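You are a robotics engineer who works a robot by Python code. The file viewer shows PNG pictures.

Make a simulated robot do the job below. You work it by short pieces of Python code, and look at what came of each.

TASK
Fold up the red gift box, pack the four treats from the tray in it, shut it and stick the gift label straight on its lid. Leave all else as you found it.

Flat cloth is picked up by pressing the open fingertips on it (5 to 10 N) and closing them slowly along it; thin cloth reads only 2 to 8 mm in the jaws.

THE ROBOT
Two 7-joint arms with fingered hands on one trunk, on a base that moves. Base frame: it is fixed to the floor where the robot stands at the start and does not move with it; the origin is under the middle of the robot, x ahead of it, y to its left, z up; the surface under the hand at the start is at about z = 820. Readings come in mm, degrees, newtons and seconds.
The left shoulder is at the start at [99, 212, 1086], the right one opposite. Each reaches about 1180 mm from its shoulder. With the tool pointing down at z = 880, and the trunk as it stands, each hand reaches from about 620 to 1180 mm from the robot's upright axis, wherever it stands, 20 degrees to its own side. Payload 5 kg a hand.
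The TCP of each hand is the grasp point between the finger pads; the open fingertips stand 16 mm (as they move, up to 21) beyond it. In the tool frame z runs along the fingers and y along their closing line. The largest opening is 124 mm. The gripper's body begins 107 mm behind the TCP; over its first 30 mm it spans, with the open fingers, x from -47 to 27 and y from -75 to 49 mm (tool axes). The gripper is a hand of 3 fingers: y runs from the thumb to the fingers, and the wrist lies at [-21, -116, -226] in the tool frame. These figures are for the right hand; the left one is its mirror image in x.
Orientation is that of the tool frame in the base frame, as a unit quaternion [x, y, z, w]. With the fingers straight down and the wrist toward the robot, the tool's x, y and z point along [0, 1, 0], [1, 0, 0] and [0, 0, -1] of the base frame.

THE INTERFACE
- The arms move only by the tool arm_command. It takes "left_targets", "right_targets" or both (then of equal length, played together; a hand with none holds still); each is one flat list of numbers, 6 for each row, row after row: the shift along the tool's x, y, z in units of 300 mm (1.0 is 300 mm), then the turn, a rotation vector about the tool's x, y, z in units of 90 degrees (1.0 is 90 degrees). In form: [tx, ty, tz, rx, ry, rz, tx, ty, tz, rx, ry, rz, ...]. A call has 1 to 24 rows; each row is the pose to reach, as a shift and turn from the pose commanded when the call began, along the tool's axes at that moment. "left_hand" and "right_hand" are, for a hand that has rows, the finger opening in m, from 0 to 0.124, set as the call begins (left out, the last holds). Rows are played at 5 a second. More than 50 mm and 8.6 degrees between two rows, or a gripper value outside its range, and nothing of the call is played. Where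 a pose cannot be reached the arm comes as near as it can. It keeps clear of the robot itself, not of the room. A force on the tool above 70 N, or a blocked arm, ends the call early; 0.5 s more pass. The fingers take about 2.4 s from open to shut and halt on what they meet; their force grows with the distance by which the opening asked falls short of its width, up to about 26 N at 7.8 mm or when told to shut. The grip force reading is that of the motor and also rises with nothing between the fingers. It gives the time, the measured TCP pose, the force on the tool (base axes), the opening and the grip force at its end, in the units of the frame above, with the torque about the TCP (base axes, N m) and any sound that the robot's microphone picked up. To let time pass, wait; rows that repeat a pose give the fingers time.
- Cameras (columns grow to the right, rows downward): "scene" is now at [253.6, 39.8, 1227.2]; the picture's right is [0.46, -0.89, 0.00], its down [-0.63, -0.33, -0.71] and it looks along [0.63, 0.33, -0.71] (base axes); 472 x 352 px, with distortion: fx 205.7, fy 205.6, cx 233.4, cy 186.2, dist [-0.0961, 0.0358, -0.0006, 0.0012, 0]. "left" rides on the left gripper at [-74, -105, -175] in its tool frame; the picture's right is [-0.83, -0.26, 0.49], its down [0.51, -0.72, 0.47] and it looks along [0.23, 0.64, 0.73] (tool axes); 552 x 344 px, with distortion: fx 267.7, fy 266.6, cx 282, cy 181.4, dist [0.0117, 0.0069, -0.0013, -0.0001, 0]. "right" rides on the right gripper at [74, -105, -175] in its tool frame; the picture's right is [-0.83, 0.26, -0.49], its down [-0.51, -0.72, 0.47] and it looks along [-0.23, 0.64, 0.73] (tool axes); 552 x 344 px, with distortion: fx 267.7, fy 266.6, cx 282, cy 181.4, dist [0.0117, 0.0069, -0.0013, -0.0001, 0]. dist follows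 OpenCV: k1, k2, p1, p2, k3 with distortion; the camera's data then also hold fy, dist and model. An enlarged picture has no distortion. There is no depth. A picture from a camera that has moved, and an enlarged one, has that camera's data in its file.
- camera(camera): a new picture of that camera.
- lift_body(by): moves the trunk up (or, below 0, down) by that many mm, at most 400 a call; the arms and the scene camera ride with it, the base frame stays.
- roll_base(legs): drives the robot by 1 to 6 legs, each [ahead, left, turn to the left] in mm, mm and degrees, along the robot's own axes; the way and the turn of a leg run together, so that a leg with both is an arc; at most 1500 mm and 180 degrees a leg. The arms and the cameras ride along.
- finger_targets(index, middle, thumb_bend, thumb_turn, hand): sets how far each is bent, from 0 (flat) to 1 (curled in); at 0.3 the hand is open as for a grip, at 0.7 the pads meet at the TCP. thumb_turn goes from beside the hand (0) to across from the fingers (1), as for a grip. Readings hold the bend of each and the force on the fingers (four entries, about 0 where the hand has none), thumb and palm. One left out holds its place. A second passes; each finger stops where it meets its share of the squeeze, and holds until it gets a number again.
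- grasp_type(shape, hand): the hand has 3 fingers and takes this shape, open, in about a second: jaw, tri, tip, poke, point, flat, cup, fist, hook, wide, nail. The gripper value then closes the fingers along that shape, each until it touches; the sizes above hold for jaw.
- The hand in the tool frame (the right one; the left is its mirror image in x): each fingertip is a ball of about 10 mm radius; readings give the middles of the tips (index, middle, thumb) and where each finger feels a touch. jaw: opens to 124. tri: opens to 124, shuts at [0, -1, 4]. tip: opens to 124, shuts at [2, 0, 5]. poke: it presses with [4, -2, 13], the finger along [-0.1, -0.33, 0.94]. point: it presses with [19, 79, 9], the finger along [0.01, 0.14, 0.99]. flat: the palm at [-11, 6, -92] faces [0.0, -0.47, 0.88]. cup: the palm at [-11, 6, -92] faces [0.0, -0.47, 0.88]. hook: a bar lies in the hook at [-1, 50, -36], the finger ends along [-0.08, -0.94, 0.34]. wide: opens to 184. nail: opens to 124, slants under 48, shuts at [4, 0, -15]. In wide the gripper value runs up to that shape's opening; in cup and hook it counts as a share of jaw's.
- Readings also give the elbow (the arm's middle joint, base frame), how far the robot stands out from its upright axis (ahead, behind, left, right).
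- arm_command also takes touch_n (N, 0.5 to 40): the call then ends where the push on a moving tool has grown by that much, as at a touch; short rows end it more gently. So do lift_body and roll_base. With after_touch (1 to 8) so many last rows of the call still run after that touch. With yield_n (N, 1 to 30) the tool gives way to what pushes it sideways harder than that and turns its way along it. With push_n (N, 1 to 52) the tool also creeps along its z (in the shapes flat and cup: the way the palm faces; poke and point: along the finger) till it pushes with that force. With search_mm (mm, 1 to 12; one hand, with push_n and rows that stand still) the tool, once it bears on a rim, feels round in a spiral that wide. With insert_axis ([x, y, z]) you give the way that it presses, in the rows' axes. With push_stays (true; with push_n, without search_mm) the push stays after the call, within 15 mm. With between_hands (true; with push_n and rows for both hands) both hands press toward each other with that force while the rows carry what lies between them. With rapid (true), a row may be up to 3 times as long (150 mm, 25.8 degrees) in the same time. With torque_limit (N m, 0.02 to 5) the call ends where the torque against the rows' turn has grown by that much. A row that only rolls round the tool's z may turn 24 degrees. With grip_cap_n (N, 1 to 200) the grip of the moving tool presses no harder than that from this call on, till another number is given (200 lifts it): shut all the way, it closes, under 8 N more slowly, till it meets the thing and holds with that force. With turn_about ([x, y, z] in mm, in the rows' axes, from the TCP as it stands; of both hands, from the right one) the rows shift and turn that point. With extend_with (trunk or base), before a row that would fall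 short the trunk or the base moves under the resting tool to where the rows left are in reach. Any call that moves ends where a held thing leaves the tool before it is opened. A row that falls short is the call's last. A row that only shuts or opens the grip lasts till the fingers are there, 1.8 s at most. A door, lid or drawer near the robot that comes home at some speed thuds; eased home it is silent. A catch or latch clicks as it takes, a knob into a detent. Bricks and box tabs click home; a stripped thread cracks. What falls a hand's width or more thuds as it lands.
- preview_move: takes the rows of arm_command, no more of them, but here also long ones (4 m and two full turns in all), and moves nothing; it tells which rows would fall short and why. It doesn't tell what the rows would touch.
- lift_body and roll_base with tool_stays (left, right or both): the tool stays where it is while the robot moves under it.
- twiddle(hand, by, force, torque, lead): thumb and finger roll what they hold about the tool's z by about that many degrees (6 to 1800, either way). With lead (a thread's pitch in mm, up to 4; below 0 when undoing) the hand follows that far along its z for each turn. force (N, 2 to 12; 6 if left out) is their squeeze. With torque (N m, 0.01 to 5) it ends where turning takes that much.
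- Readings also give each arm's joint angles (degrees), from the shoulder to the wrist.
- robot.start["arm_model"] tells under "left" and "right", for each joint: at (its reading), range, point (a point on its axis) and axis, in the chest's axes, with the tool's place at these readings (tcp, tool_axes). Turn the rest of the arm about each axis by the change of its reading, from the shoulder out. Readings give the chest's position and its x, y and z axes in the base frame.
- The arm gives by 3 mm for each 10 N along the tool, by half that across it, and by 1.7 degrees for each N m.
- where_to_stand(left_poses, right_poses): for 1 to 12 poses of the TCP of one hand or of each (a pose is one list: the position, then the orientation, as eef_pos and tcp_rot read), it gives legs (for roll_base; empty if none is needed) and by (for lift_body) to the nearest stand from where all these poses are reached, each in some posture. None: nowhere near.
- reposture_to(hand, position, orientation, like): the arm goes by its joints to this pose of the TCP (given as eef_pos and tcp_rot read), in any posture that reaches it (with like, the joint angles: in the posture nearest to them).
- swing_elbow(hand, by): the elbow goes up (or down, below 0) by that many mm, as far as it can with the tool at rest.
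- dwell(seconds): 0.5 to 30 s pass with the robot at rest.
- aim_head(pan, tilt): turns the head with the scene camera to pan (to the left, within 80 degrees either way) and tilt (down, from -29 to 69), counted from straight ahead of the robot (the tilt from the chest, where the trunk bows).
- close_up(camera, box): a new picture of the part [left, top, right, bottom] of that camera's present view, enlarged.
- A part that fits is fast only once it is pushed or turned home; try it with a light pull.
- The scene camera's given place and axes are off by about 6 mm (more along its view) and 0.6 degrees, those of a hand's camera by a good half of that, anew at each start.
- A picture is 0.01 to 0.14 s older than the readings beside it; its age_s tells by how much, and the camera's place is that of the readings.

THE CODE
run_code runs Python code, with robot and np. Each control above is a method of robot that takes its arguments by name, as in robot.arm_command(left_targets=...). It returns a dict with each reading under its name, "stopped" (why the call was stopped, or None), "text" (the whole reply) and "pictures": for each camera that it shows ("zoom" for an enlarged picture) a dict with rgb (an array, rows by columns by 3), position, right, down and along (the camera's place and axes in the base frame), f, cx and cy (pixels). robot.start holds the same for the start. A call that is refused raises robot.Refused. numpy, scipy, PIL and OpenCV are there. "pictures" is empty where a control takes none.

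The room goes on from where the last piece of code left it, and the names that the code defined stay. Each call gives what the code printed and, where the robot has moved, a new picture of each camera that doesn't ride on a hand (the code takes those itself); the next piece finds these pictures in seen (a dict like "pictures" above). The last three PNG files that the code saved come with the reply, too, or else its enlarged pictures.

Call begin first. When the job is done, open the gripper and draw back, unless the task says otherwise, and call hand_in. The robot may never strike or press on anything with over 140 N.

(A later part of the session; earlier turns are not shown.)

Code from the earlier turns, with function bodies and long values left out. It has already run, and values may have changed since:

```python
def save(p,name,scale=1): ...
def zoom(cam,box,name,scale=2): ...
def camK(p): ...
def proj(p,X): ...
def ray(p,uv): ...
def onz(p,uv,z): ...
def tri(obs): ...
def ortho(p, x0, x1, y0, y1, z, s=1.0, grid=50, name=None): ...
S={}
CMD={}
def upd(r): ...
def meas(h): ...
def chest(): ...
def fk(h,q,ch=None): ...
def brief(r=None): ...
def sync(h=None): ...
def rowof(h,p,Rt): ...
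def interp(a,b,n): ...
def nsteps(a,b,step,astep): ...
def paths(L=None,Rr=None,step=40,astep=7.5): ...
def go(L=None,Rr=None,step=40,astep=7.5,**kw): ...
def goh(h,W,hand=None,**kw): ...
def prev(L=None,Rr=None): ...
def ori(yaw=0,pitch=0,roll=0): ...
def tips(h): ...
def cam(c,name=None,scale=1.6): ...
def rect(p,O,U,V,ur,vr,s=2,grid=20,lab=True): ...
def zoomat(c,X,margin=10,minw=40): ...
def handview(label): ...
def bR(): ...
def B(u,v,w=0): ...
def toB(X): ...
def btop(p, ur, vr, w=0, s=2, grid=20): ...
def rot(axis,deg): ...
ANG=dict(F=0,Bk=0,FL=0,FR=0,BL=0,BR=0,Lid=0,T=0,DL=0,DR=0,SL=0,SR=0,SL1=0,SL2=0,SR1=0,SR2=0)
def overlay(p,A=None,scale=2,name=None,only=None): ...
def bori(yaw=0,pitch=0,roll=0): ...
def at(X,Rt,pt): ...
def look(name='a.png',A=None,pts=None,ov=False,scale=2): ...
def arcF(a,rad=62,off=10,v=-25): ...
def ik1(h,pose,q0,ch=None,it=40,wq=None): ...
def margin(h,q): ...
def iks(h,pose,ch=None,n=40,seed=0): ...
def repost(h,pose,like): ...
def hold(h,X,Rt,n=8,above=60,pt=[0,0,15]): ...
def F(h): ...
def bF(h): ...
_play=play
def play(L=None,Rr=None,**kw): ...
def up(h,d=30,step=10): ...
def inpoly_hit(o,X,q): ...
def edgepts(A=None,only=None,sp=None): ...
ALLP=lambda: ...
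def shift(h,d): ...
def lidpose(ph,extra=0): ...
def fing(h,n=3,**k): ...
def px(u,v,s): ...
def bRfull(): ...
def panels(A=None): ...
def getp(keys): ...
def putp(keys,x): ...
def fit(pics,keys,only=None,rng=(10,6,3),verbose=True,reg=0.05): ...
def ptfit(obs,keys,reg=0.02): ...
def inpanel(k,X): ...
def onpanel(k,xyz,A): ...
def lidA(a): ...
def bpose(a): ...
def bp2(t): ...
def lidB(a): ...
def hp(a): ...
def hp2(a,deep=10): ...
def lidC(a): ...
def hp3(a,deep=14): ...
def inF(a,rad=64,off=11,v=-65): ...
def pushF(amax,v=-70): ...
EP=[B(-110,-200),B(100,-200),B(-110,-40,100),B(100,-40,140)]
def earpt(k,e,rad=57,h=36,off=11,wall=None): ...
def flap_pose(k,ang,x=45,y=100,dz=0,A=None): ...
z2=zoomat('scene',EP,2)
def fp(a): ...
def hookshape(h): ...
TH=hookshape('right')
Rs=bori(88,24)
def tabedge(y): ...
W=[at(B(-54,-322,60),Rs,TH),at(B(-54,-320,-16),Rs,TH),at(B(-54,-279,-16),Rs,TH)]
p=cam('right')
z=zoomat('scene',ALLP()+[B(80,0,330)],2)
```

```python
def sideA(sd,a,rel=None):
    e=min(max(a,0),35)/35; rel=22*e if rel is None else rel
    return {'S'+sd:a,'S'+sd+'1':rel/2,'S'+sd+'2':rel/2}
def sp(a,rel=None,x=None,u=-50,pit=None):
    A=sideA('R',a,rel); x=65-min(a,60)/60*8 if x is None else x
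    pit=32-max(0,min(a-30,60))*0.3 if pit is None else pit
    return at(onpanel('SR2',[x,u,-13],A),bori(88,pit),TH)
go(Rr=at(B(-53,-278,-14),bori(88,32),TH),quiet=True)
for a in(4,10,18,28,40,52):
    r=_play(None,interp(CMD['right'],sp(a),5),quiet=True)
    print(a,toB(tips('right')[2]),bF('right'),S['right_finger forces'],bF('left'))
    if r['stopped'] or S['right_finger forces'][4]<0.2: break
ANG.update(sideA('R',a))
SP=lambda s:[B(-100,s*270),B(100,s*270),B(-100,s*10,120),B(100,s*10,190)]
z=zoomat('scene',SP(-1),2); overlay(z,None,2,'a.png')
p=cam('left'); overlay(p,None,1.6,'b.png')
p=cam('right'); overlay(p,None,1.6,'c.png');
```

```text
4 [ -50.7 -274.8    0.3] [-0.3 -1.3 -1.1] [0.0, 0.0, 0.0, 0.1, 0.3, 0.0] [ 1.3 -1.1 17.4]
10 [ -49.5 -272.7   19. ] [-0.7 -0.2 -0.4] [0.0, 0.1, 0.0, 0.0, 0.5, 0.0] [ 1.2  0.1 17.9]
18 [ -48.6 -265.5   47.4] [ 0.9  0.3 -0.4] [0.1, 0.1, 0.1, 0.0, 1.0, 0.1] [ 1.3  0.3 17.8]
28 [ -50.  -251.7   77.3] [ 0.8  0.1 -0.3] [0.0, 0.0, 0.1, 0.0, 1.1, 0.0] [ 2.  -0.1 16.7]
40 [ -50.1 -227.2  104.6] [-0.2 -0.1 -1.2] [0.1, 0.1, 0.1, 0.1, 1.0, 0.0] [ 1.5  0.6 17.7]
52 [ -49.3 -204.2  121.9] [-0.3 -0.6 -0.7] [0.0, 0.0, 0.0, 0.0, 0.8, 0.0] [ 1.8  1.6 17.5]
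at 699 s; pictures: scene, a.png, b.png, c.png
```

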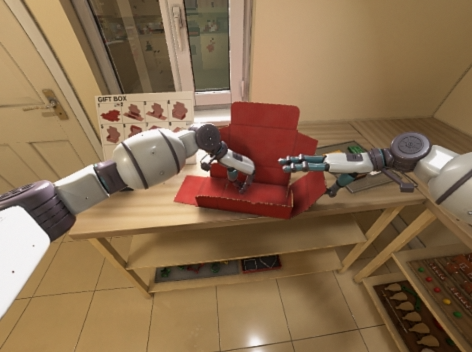

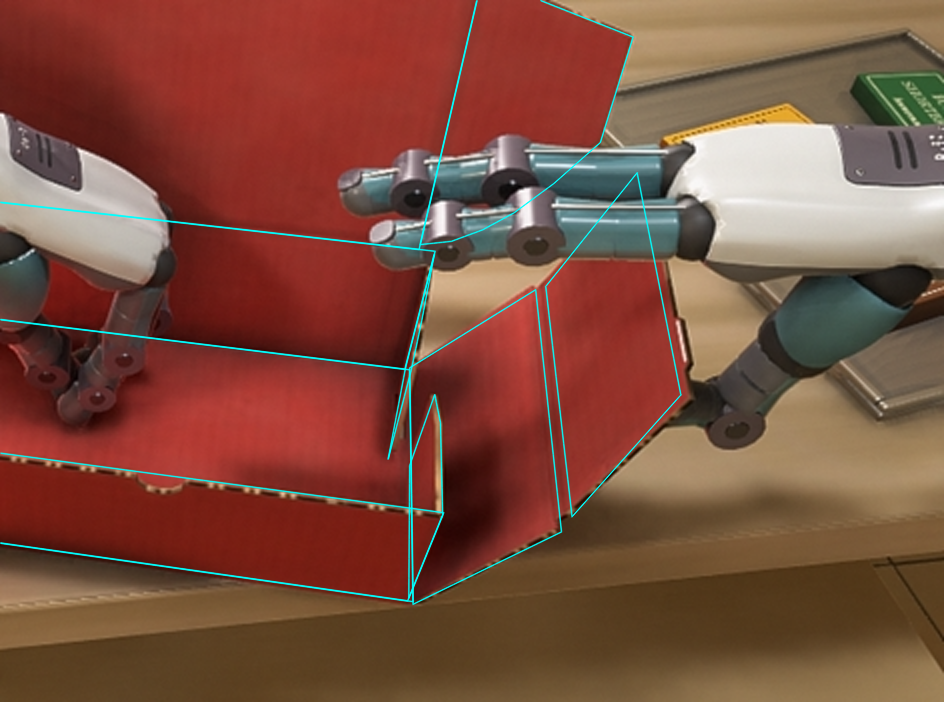

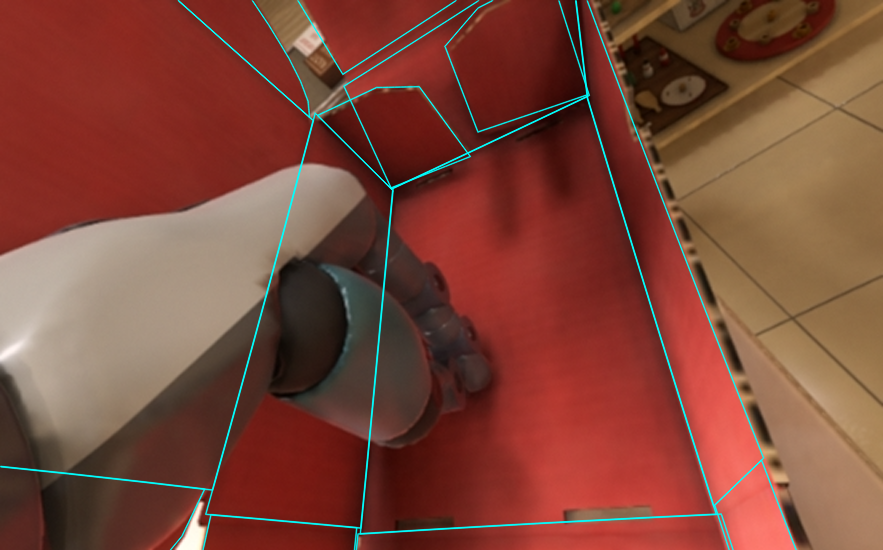

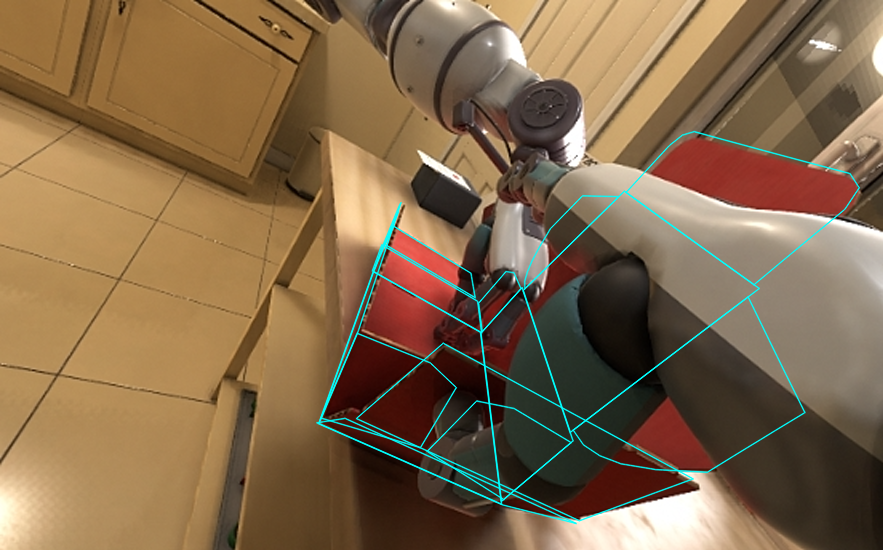

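```python
def sp2(a,rel,pit,x=57,u=-52):
    return at(onpanel('SR2',[x,u,-13],sideA('R',a,rel)),bori(92,pit),TH)
for a,rel,pit in((62,19,22),(72,19,20),(82,19,18),(90,20,16),(91,35,14),(91,50,12),(91,65,10)):
    r=_play(None,interp(CMD['right'],sp2(a,rel,pit),5),quiet=True)
    print(a,rel,toB(tips('right')[2]),bF('right'),S['right_finger forces'],bF('left'))
    if r['stopped'] or S['right_finger forces'][4]<0.2 or S['right_finger forces'][4]>7: break
ANG.update(sideA('R',a,rel))
z=zoomat('scene',SP(-1),2); overlay(z,None,2,'a.png')
p=cam('left'); overlay(p,None,1.6,'b.png')
p=cam('right'); overlay(p,None,1.6,'c.png');
```

```text
62 19 [ -51.7 -184.3  134.3] [-0.2 -0.8 -0.5] [0.1, 0.1, 0.1, 0.0, 0.8, 0.0] [ 2.3  2.1 16.8]
72 19 [ -51.4 -160.4  141.5] [-0.4 -1.1 -0.5] [0.1, 0.0, 0.0, 0.0, 0.9, 0.0] [ 1.1  0.4 16.6]
82 19 [ -51.9 -133.7  147.2] [ 0.1 -1.  -0.1] [0.1, 0.0, 0.0, 0.0, 0.8, 0.0] [ 1.5  0.6 16.8]
90 20 [ -51.5 -113.2  147.8] [ 0.  -1.5  1.3] [0.0, 0.0, 0.0, 0.0, 1.4, 0.0] [ 2.2  0.6 17.2]
91 35 [-51.1 -95.5 143.6] [ 0.4 -2.2  0.2] [0.0, 0.0, 0.1, 0.1, 2.2, 0.0] [-0.2  0.9 19.5]
91 50 [-52.  -82.2 134.2] [ 0.1 -1.7  0.8] [0.1, 0.1, 0.0, 0.0, 1.9, 0.0] [-0.4  0.6 18.8]
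91 65 [-51.4 -71.  126.1] [ 0.5 -1.9  2.1] [0.0, 0.0, 0.1, 0.0, 2.0, 0.1] [ 0.8  0.8 19. ]
at 709 s; pictures: scene, a.png, b.png, c.png
```

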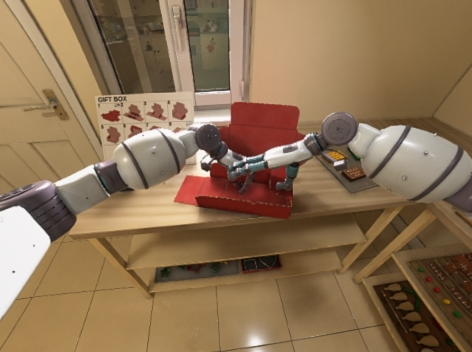

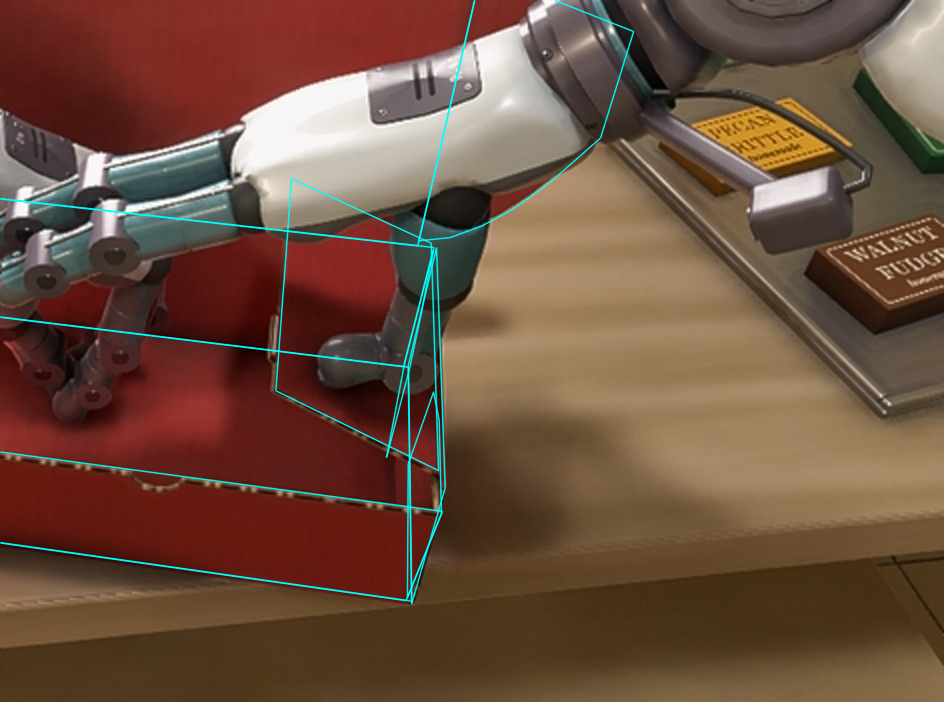

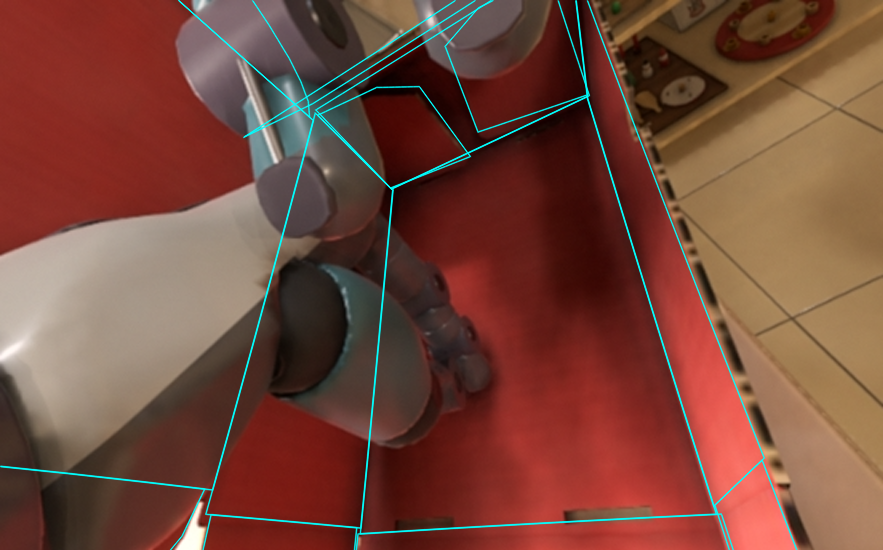

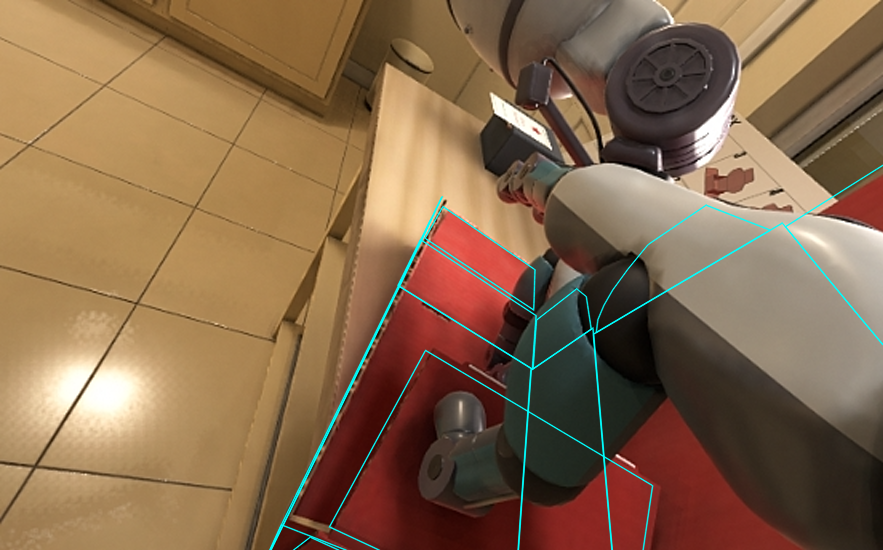

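```python
upd(robot.dwell(seconds=6))
go(Rr=[sp2(91,45,12),sp2(88,25,16),sp2(76,18,19),sp2(62,10,22),sp2(50,5,24,x=52)],step=8,quiet=True); print(S['right_finger forces'])
go(Rr=[shift('right',[0,-45,15]),shift('right',[10,-60,75])],step=15,quiet=True)
ANG.update(sideA('R',62,18))
z=zoomat('scene',SP(-1),2); p=cam('left'); fit([z,p],['SR','SR2','F','Bk'],rng=(14,10,6,3)); overlay(z,None,2,'a.png'); overlay(p,None,1.6,'b.png');
print(toB(tips('right')))
```

```text
[0.0, 0.0, 0.1, 0.0, 0.0, 0.0]
{'SR': 70.1, 'SR2': -3.7, 'F': 80.3, 'Bk': 87.7} n 671 med 1.0
[[ -60.  -154.   250.3]
 [ -29.9 -139.4  250. ]
 [ -43.7 -279.6  180.4]]
at 722 s; pictures: scene, a.png, b.png
```

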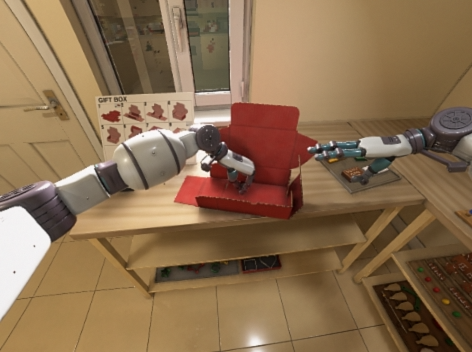

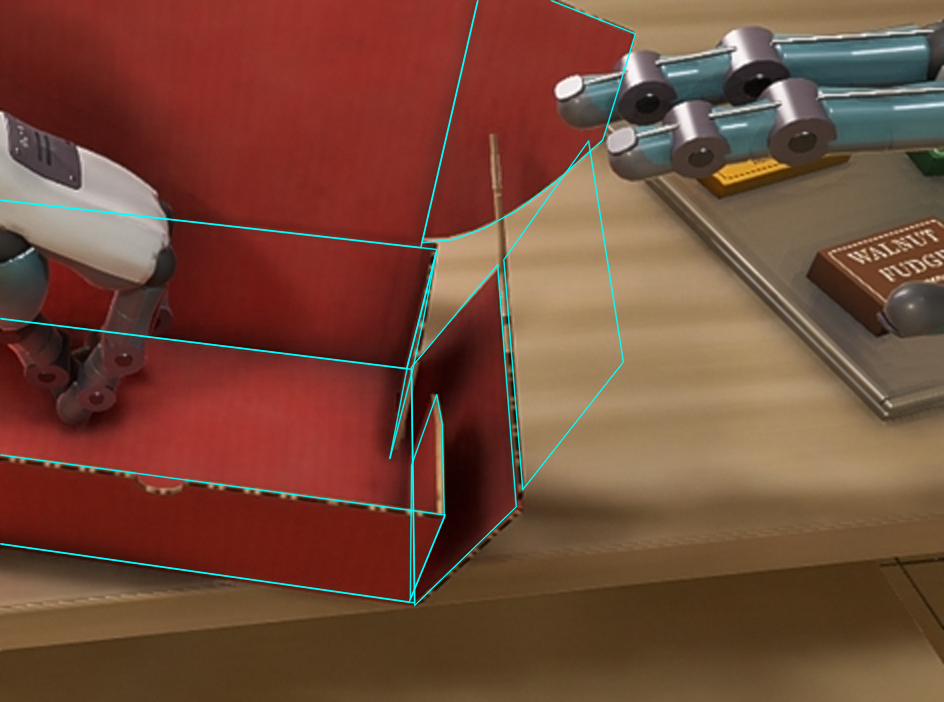

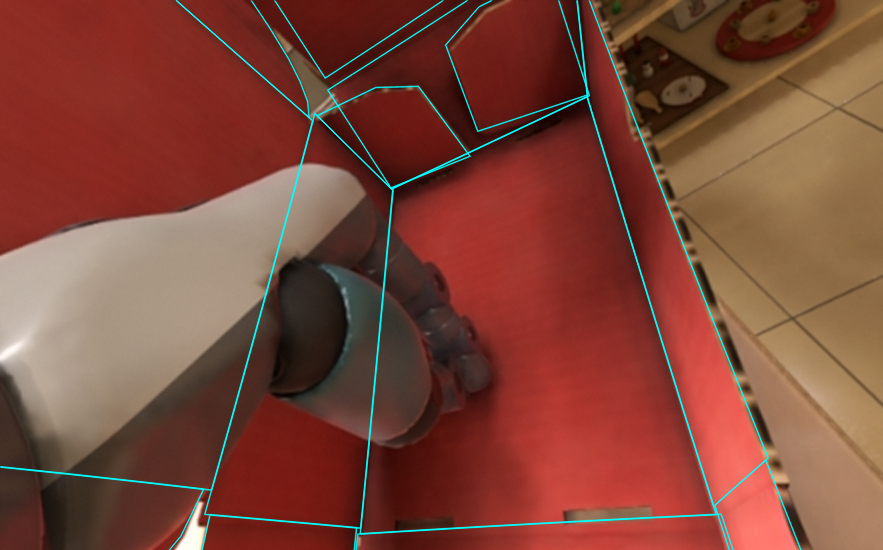

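```python
ANG.update(sideA('R',69,39))
go(Rr=(B(0,-230,175),bori(90,28)),quiet=True)
upd(robot.grasp_type(shape='jaw',hand='right')); play(Rr=[CMD['right']]*8,rh=0.066,quiet=True); print(S['right_fingertips'])
def rollpose(sd,a,rel,x,wt,r1=None,thumb_out=11.5,opening=None,pit=None):
    sv=1 if sd=='L' else -1
    r1=min(rel/2,90) if r1 is None else r1
    A={'S'+sd:a,'S'+sd+'1':r1,'S'+sd+'2':rel-r1}
    Pf=toB(onpanel('S'+sd+'2',[x,0,-11],A))
    if opening is None:
        Pt=toB(onpanel('S'+sd,[wt,0,-thumb_out],A)); d=Pf-Pt
        opening=np.hypot(d[1],d[2])-20; pit=np.degrees(np.arctan2(d[2],-sv*d[1]))
    Rt=bori(-90*sv,pit)
    return at(B(*Pf),Rt,[sv*3.5,opening/2+10,4.5]),opening,pit,A
for args in((91,90,52,50),(91,105,52,49),(91,120,52,47),(91,135,51,45),(91,150,49,42),(91,165,47,40),(91,180,45,38)): print(args,np.round(rollpose('R',*args)[1:3]))
W=[rollpose('R',62,32,52,0,opening=66,pit=30)[0]]+[rollpose('R',a,rel,52,0,opening=66,pit=30)[0] for a,rel in((69,39),(80,48),(90,56),(91,68),(91,80))]
prev(Rr=W)
r=go(Rr=W[0],step=12,touch_n=3,quiet=True)
r=go(Rr=W[1:],step=6,quiet=True); print(bF('right'),S['right_finger forces'],toB(tips('right')))
def rollstep(sd,*args,n=5,**k):
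    h='left' if sd=='L' else 'right'
    pose,op,pit,A=rollpose(sd,*args,**k); P=interp(CMD[h],pose,max(n,nsteps(CMD[h],pose,10,4)))
    r=_play(P,None,lh=max(op,0)/1000,quiet=True) if sd=='L' else _play(None,P,rh=max(op,0)/1000,quiet=True)
    ANG.update(A); print(args,'op',round(op),S[h+'_gripper_width'],'F',bF(h),S[h+'_finger forces'],'tips',toB(tips(h))[[0,2]].round().tolist()); return r
rollstep('R',91,90,52,50); rollstep('R',91,105,52,49); rollstep('R',91,120,52,47)
z=zoomat('scene',SP(-1),2); overlay(z,None,2,'a.png')
p=cam('left'); overlay(p,None,1.6,'b.png')
p=cam('right'); overlay(p,None,1.6,'c.png');
```

```text
[[8.1, 41.8, 5.2], [-15.6, 43.5, 4.9], [0.3, -43.6, 3.9]]
(91, 90, 52, 50) [64. 35.]
(91, 105, 52, 49) [59. 26.]
(91, 120, 52, 47) [52. 18.]
(91, 135, 51, 45) [43. 10.]
(91, 150, 49, 42) [33.  5.]
(91, 165, 47, 40) [21.  1.]
(91, 180, 45, 38) [10. -1.]
every row is in reach
[ 0.2 -1.1  1.5] [0.1, 2.0, 0.0, 0.0, 0.0, 0.1] [[ -11.7  -66.7  107. ]
 [  12.6  -65.9  107.4]
 [  -3.8 -141.5   64.4]]
(91, 90, 52, 50) op 64 63.6 F [ 0.1 -1.1  2.8] [0.0, 1.8, 0.0, 0.0, 0.0, 0.1] tips [[-11.0, -64.0, 99.0], [-2.0, -134.0, 51.0]]
(91, 105, 52, 49) op 59 54.7 F [-0.4 -1.3  3.4] [0.6, 2.1, 0.1, 0.1, 1.9, 0.0] tips [[-11.0, -63.0, 83.0], [-2.0, -132.0, 51.0]]
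(91, 120, 52, 47) op 52 51.1 F [-0.2 -1.5  2.2] [0.7, 1.7, 0.0, 0.0, 0.6, 0.1] tips [[-11.0, -64.0, 69.0], [-2.0, -133.0, 50.0]]
at 738 s; pictures: scene, a.png, b.png, c.png
```

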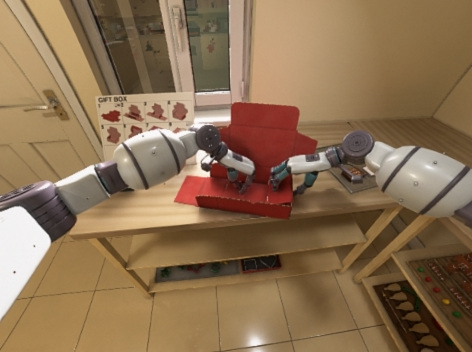

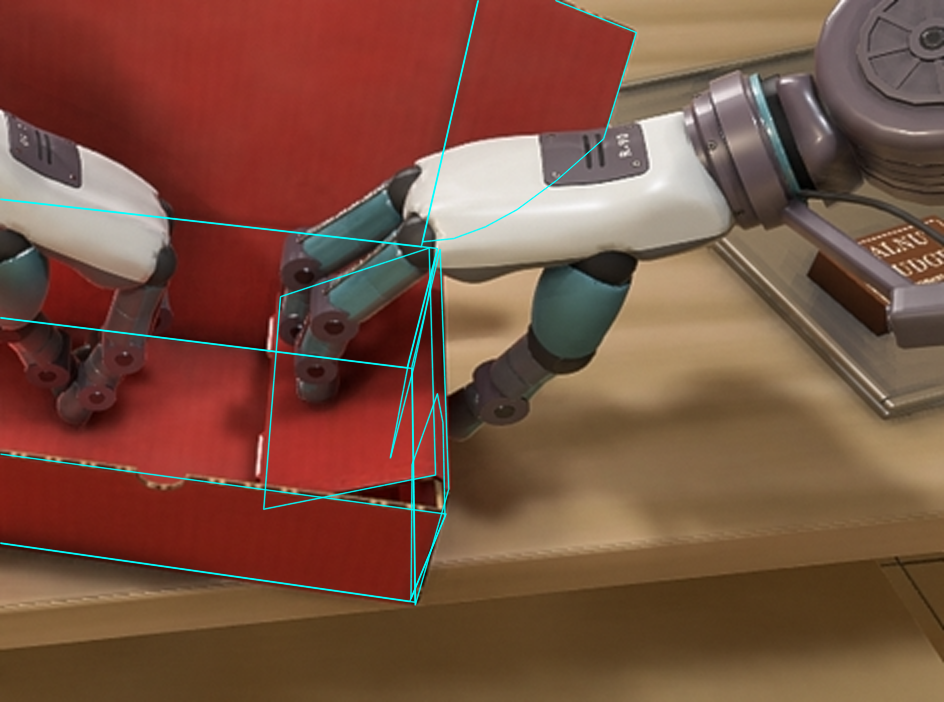

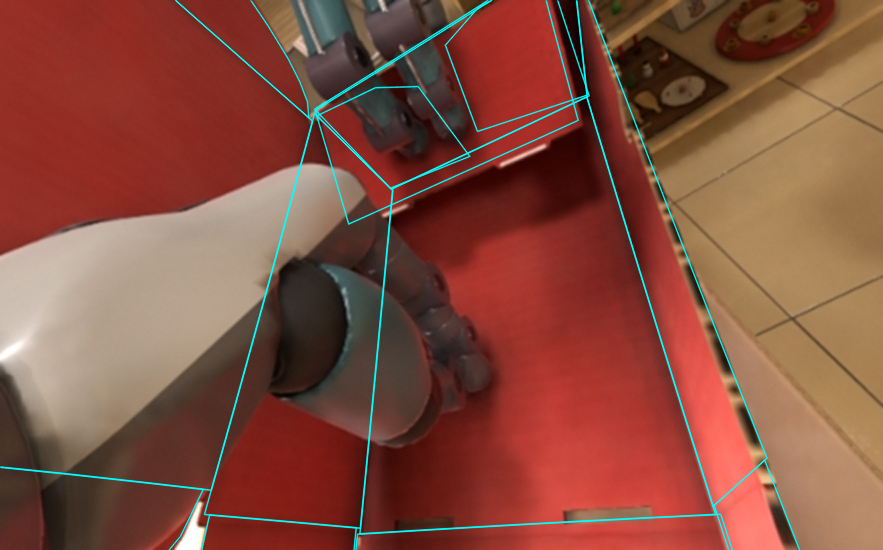

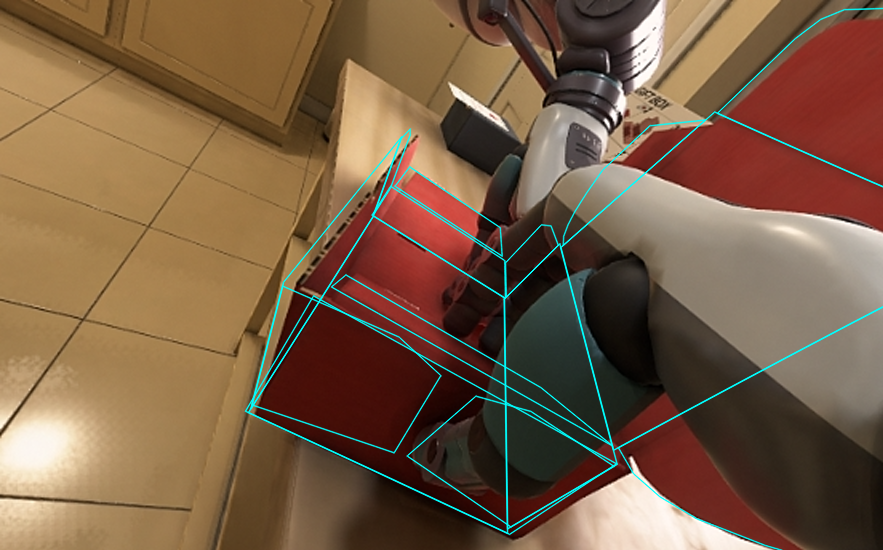

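```python
for args in((91,135,51,45),(91,148,49,43),(91,158,48,41),(91,166,47,40)):
    r=rollstep('R',*args)
    if r['stopped'] or max(S['right_finger forces'])>12: break
z=zoomat('scene',SP(-1),2); overlay(z,None,2,'a.png')
p=zoomat('left',[B(-80,-125),B(80,-125),B(-80,-60,90),B(80,-60,90)],4); save(p,'b.png',1.7)
```

```text
(91, 135, 51, 45) op 43 42.3 F [-0.1 -1.1  3.7] [2.6, 1.3, 0.1, 0.0, 3.1, 0.0] tips [[-11.0, -71.0, 58.0], [-2.0, -131.0, 48.0]]
(91, 148, 49, 43) op 34 40.9 F [-1.6  2.2  5.7] [4.2, 1.9, 0.1, 0.1, 1.1, 0.0] tips [[-11.0, -73.0, 51.0], [-2.0, -131.0, 46.0]]
STOPPED stopped in row 5 (right hand): the held thing left the tool; the commanded pose is now the measured one
(91, 158, 48, 41) op 27 39.6 F [-1.   2.7  2.4] [2.7, 0.8, 0.0, 0.0, 0.6, 0.0] tips [[-11.0, -75.0, 50.0], [-2.0, -133.0, 48.0]]
at 743 s; pictures: scene, a.png, b.png
```

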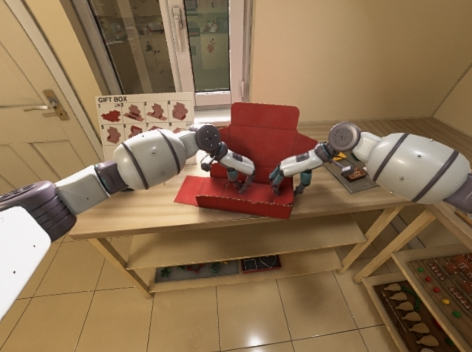

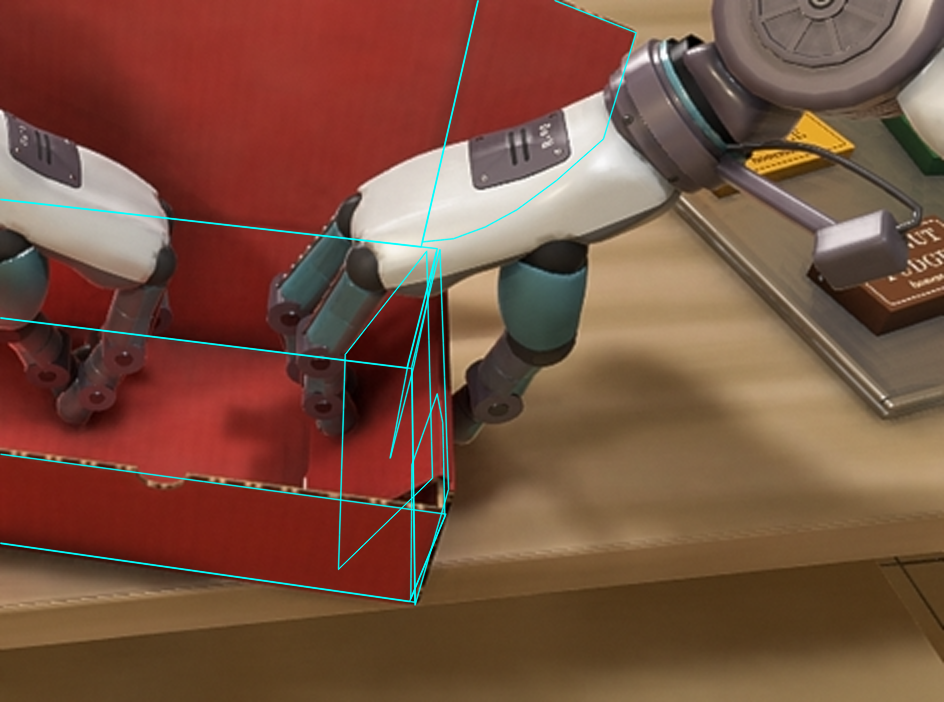

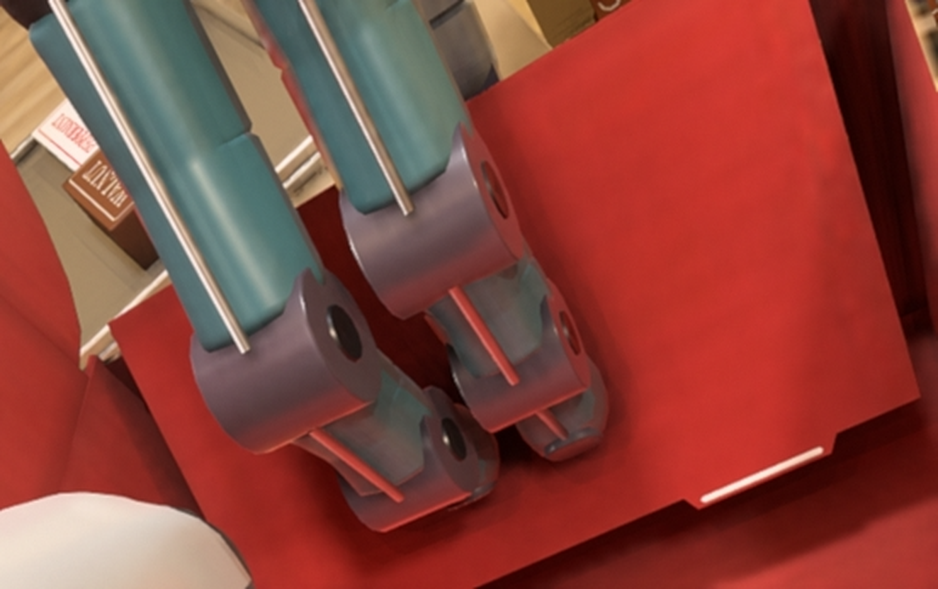

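```python
r=_play(None,[CMD['right']]*6,rh=0.028); print(S['right_gripper_force'],S['right_bend'],toB(tips('right')))
z=zoomat('scene',SP(-1),2); overlay(z,None,2,'a.png')
p=cam('left'); overlay(p,None,1.6,'b.png');
```

```text
l p=[618.5  72.9 836.6] F=[ 0.3 -0.1 18.3] w=0.0 ff=[0.1, 0.0, 0.0, 0.1, 0.0, 0.0] q=[93, 30, -74, 85, 90, -59, -37]
r p=[583.  -87.8 875. ] F=[-0.6  1.9  3.4] w=36.3 ff=[2.9, 1.0, 0.1, 0.1, 1.6, 0.1] q=[89, 54, -68, 97, 102, -60, -47]
  > right joints allow a turn about the tool's z of: [190.0, -140.0]
4.7 [0.57, 0.57, 0.59, 1.0] [[ -11.   -76.    49.6]
 [  14.   -76.5   49.4]
 [  -1.6 -132.4   48.1]]
at 744 s; pictures: scene, a.png, b.png
```

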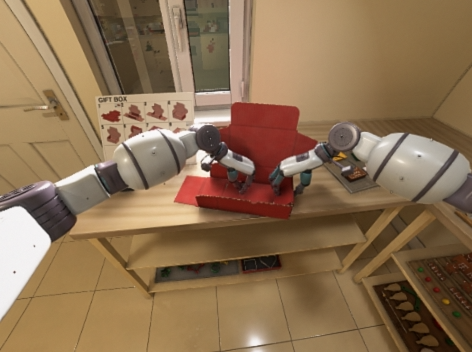

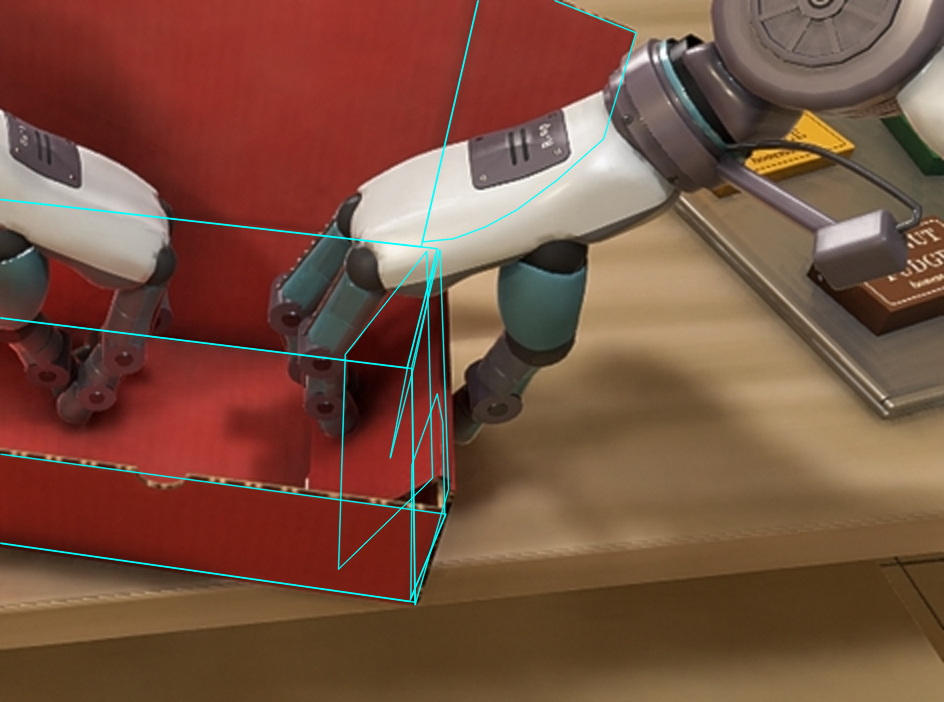

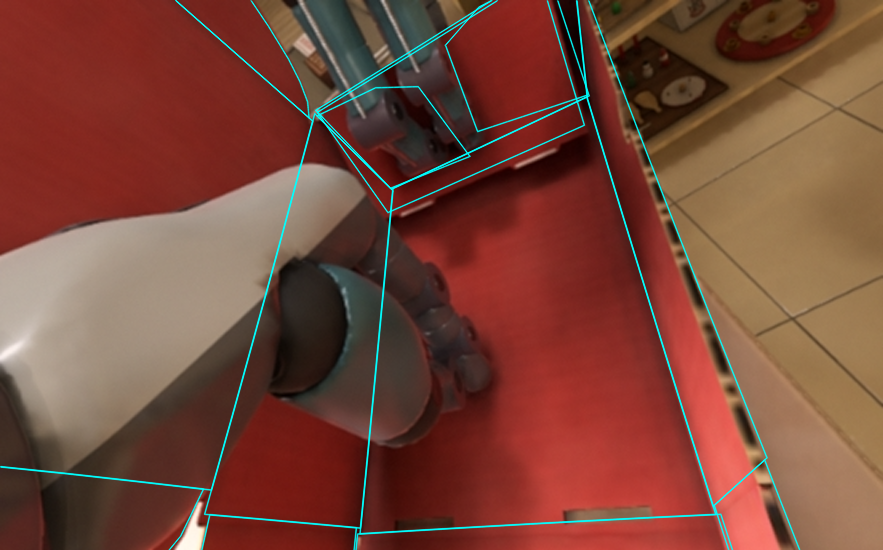

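```python
def relof(op): return np.interp(op,[10,21,33,43,52],[180,165,150,135,120])
def follow(sd,n=12,lead=3,cmd=0.0,rows=3):
    h='left' if sd=='L' else 'right'; sv=1 if sd=='L' else -1
    for i in range(n):
        op=max(S[h+'_gripper_width']-lead,9); rel=relof(op)
        pit=np.interp(rel,[120,135,150,165,180],[18,10,5,1,-1]); wt=np.interp(rel,[120,135,150,165,180],[47,45,42,40,38])
        Rt=bori(-90*sv,pit); pose=at(B(0,sv*(122+11.0),wt+1),Rt,[sv*3.5,-(op/2+10),4])
        P=interp(CMD[h],pose,max(rows,nsteps(CMD[h],pose,10,4)))
        r=_play(P,None,lh=cmd,quiet=True) if sd=='L' else _play(None,P,rh=cmd,quiet=True)
        print(i,S[h+'_gripper_width'],S[h+'_gripper_force'],'F',bF(h),S[h+'_finger forces'],toB(tips(h))[[0,2]].round().tolist())
        if S[h+'_gripper_width']<11 or S[h+'_gripper_force']>20: break
follow('R',5)
z=zoomat('scene',SP(-1),2); overlay(z,None,2,'a.png')
p=zoomat('left',[B(-80,-125),B(80,-125),B(-80,-60,90),B(80,-60,90)],4); save(p,'b.png',1.7)
```

```text
0 38.0 4.7 F [1.2 2.1 5.7] [3.6, 1.3, 0.0, 0.0, 1.5, 0.0] [[-14.0, -78.0, 47.0], [-5.0, -132.0, 43.0]]
1 37.9 8.9 F [ 1.1 -0.7  2.4] [2.7, 1.2, 0.0, 0.1, 3.7, 0.0] [[-13.0, -79.0, 47.0], [-5.0, -132.0, 43.0]]
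2 30.6 18.2 F [ 1.7 -1.9  2.4] [7.0, 3.2, 0.0, 0.1, 13.0, 0.0] [[-14.0, -83.0, 47.0], [-4.0, -132.0, 43.0]]
3 27.8 26.4 F [1.7 1.8 5.8] [14.7, 8.3, 0.0, 0.0, 20.0, 0.0] [[-13.0, -86.0, 44.0], [-5.0, -132.0, 44.0]]
at 749 s; pictures: scene, a.png, b.png
```

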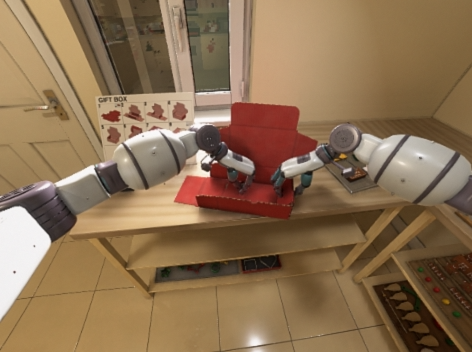

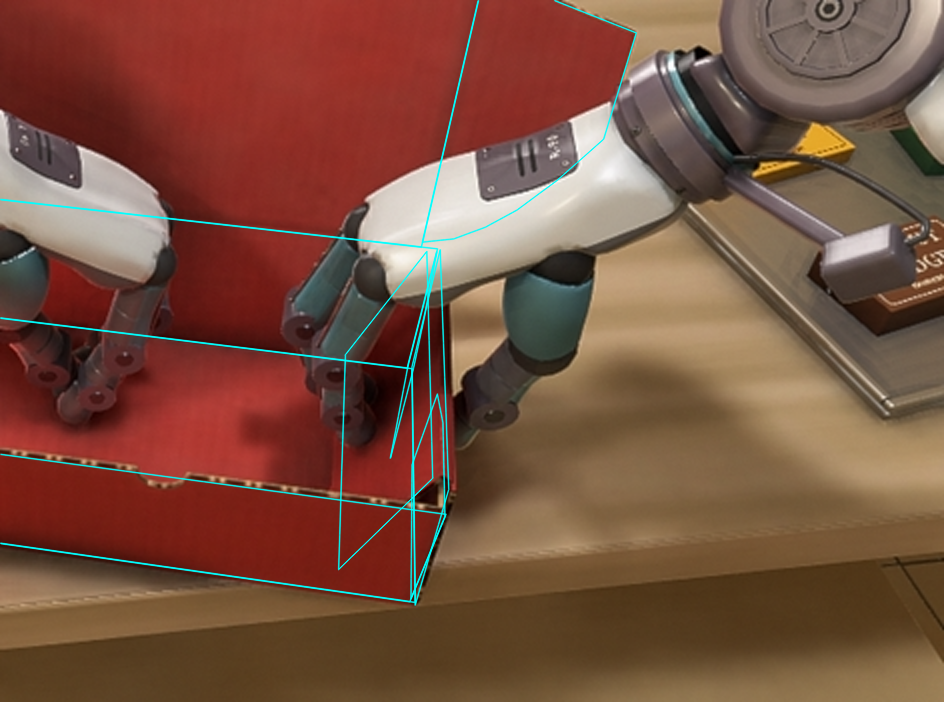

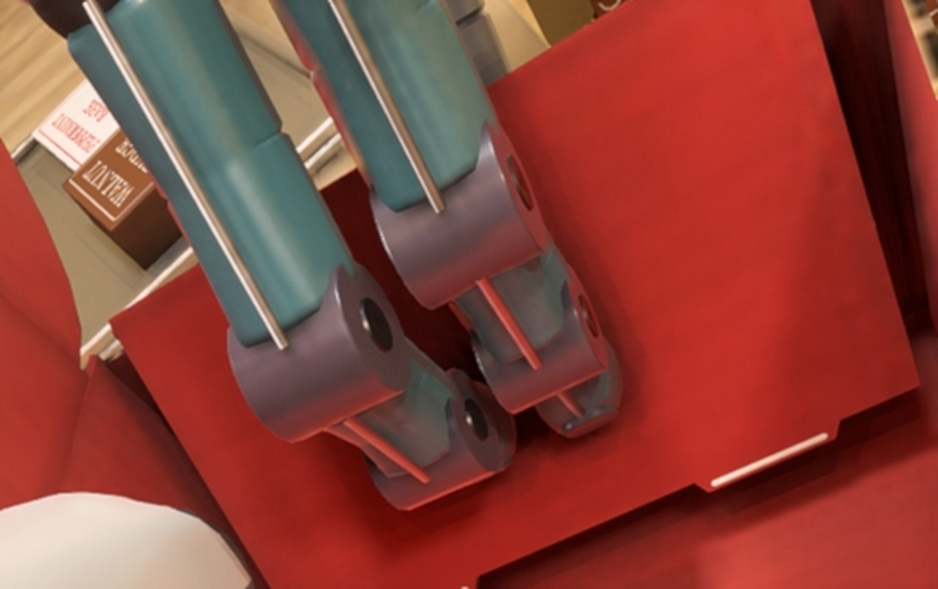

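```python
r=upd(robot.dwell(seconds=1)); brief(r)
z=zoomat('scene',[B(-95,-140,0),B(-60,-70,95),B(-95,-70,0),B(-40,-140,95)],2); save(z,'a.png',2)
pr=zoomat('right',[B(-95,-135,20),B(-50,-90,95),B(-95,-90,60),B(-40,-135,95)],4); save(pr,'b.png',1.7)
pl=zoomat('left',[B(-90,-125),B(0,-125),B(-90,-60,90),B(0,-60,90),B(-90,-60,0)],4); save(pl,'c.png',1.7)
```

```text
l p=[618.5  72.9 836.6] F=[ 0.5 -0.7 18.5] w=0.0 ff=[0.0, 0.0, 0.1, 0.0, 0.0, 0.0] q=[93, 30, -74, 85, 90, -59, -37]
r p=[580.  -91.3 870.2] F=[2.5 0.8 6.8] w=27.5 ff=[15.5, 8.4, 0.0, 0.0, 21.3, 0.1] q=[88, 54, -68, 98, 102, -60, -47]
at 750 s; pictures: scene, a.png, b.png, c.png
```

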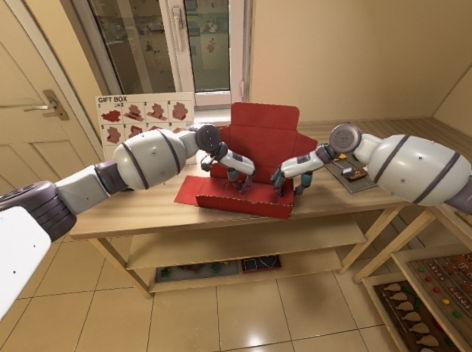

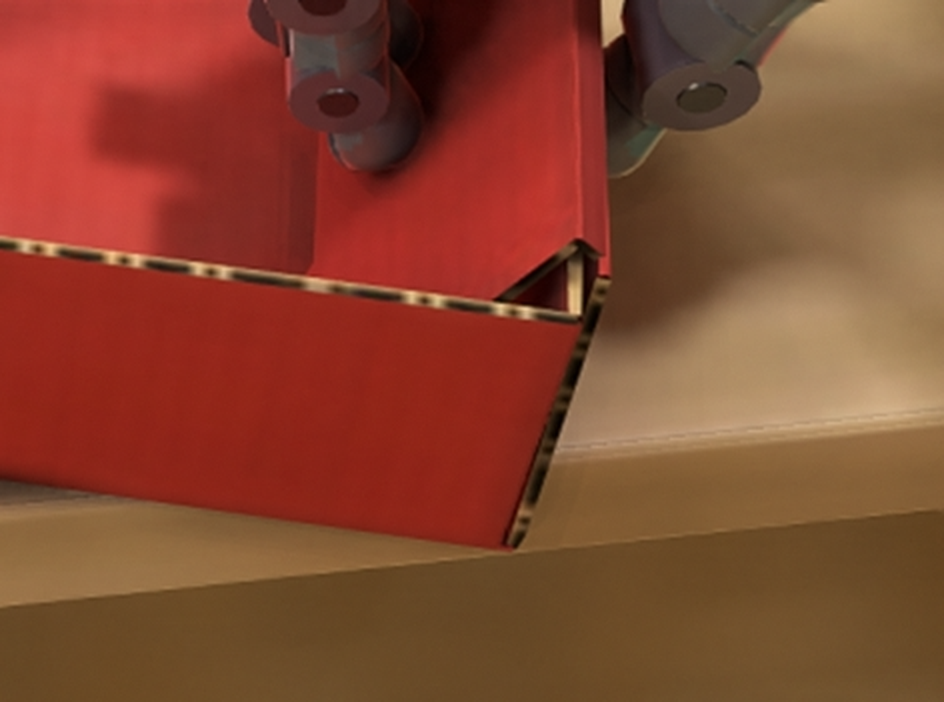

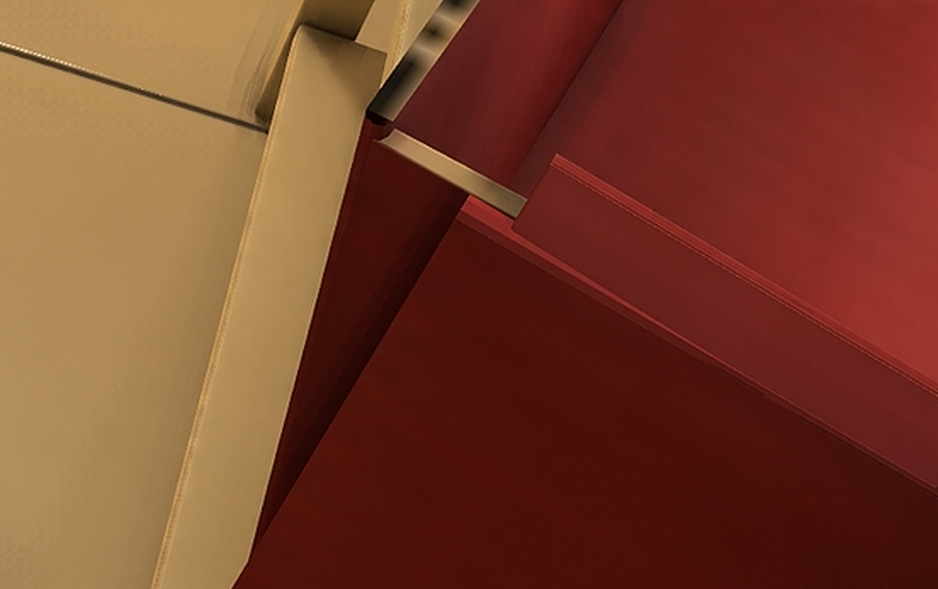

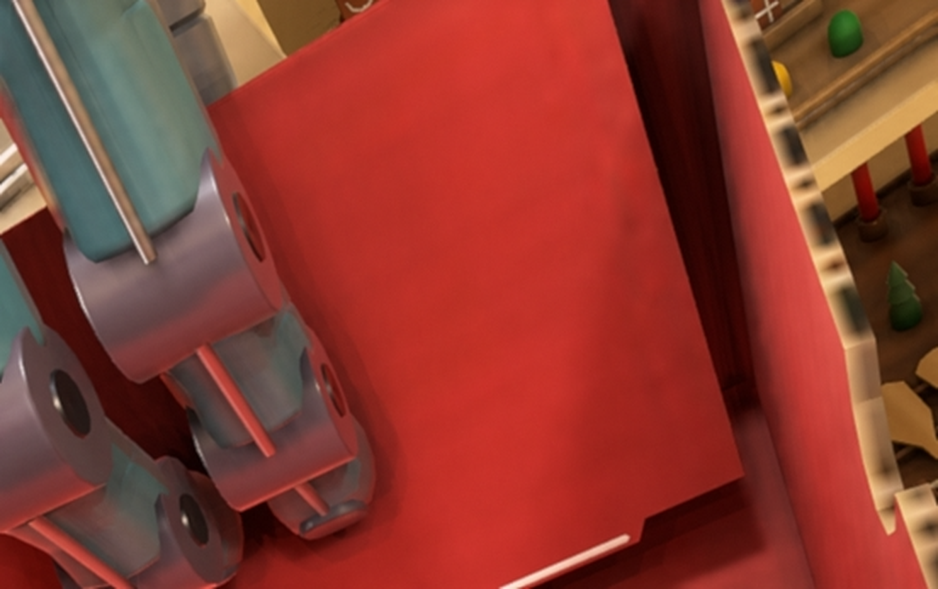

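```python
print('\n'.join(l for l in r['text'].split('\n') if l.startswith('right') or 'touch' in l))
for nm,a,b in(('peak',(578,240),(555,155)),('spine root',(598,258),(513,228)),('outer top',(604,277),(463,208)),('ear root',(575,310),(388,135)),('wall corner',(578,319),(376,113))):
    X,res=tri([(z,px(*a,2)),(pr,px(*b,1.7))]); print(nm,toB(X),res)
# inner bottom front corner: ray from left camera meets u=-73
def onplane(p,uv,k,val):
    v=bR().inv().apply(ray(p,[uv])[0]); o=toB(p['position']); return o+v*(val-o[k])/v[k]
print('inner bottom corner',onplane(pl,px(743,476,1.7),0,-73))
print('peak by scene',onplane(z,px(578,240,2),0,-76),'outer top',onplane(z,px(604,277,2),0,-80),'ear at peak',onplane(z,px(577,258,2),1,-119.5),'wall',onplane(z,px(578,319,2),1,-119.5),'base corner',onplane(z,px(512,548,2),2,-1))
```

```text
right_eef_pos: [580.0, -91.3, 870.2]
right_tcp_rot: [0.045, 0.999, 0.031, 0.002]
right_ft_force: [2.5, 0.8, 6.8]
right_mean force: [1.96, 1.72, 5.79]
right_wrist_torque: [0.25, -0.08, 0.01]
right_gripper_width: 27.5
right_gripper_force: 25.8
right_shape: jaw
right_bend: [0.62, 0.61, 0.62, 1.0]
right_finger forces: [15.5, 8.4, 0.0, 0.0, 21.3, 0.1]
right_fingertips: [[8.8, 22.6, 3.7], [-15.9, 23.8, 3.8], [0.5, -20.5, 3.3]]
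right_touch: [[9.0, 17.3, 6.4], [-17.5, 18.2, 10.5], [0.2, -13.4, 2.8]]
right_joint angles: [88.0, 54.0, -68.0, 97.6, 101.7, -59.8, -47.2]
right_elbow: [260.1, -517.1, 1099.2]
peak [ -74.9 -116.4   87.5] [2.3 2.3]
spine root [ -74.4 -121.    82.6] [1.9 1.9]
outer top [ -78.8 -121.9   82.6] [2. 2.]
ear root [ -86.6 -117.3   80.8] [1.4 1.4]
wall corner [ -88.7 -117.2   81.7] [2. 2.]
inner bottom corner [ -73.  -117.8  -21.3]
peak by scene [ -76.  -117.7   86. ] outer top [ -80.  -123.1   81.5] ear at peak [ -72.  -119.5   76.8] wall [ -85.8 -119.5   76. ] base corner [ -79.3 -122.4   -1. ]
at 750 s; pictures: none, as the robot has not moved
```

```python
def oncyl(p,uv,v0,w0,rad):
    v=bR().inv().apply(ray(p,[uv])[0]); o=toB(p['position'])
    a=v[1]**2+v[2]**2; b=2*((o[1]-v0)*v[1]+(o[2]-w0)*v[2]); c=(o[1]-v0)**2+(o[2]-w0)**2-rad**2
    d=np.sqrt(max(b*b-4*a*c,0)); return [o+v*(-b+s*d)/(2*a) for s in(-1,1)]
print(oncyl(pl,px(743,476,1.7),-117,87,80))
ANG.update(SR=89,SR1=45,SR2=108)
p=cam('left'); overlay(p,None,1.6,'a.png',only=['IR','base','Bk','BR','SR'])
pl2=zoomat('left',[B(50,-125,60),B(90,-125,110),B(90,-90,60),B(50,-90,110)],4); save(pl2,'b.png',1.7)
z2=zoomat('scene',[B(40,-140,60),B(90,-70,115),B(90,-140,115),B(40,-70,0)],2); save(z2,'c.png',2)
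```

```text
[array([-75.2, -64.2,  22.8]), array([-75.2, -64.2,  22.8])]
at 750 s; pictures: a.png, b.png, c.png
```

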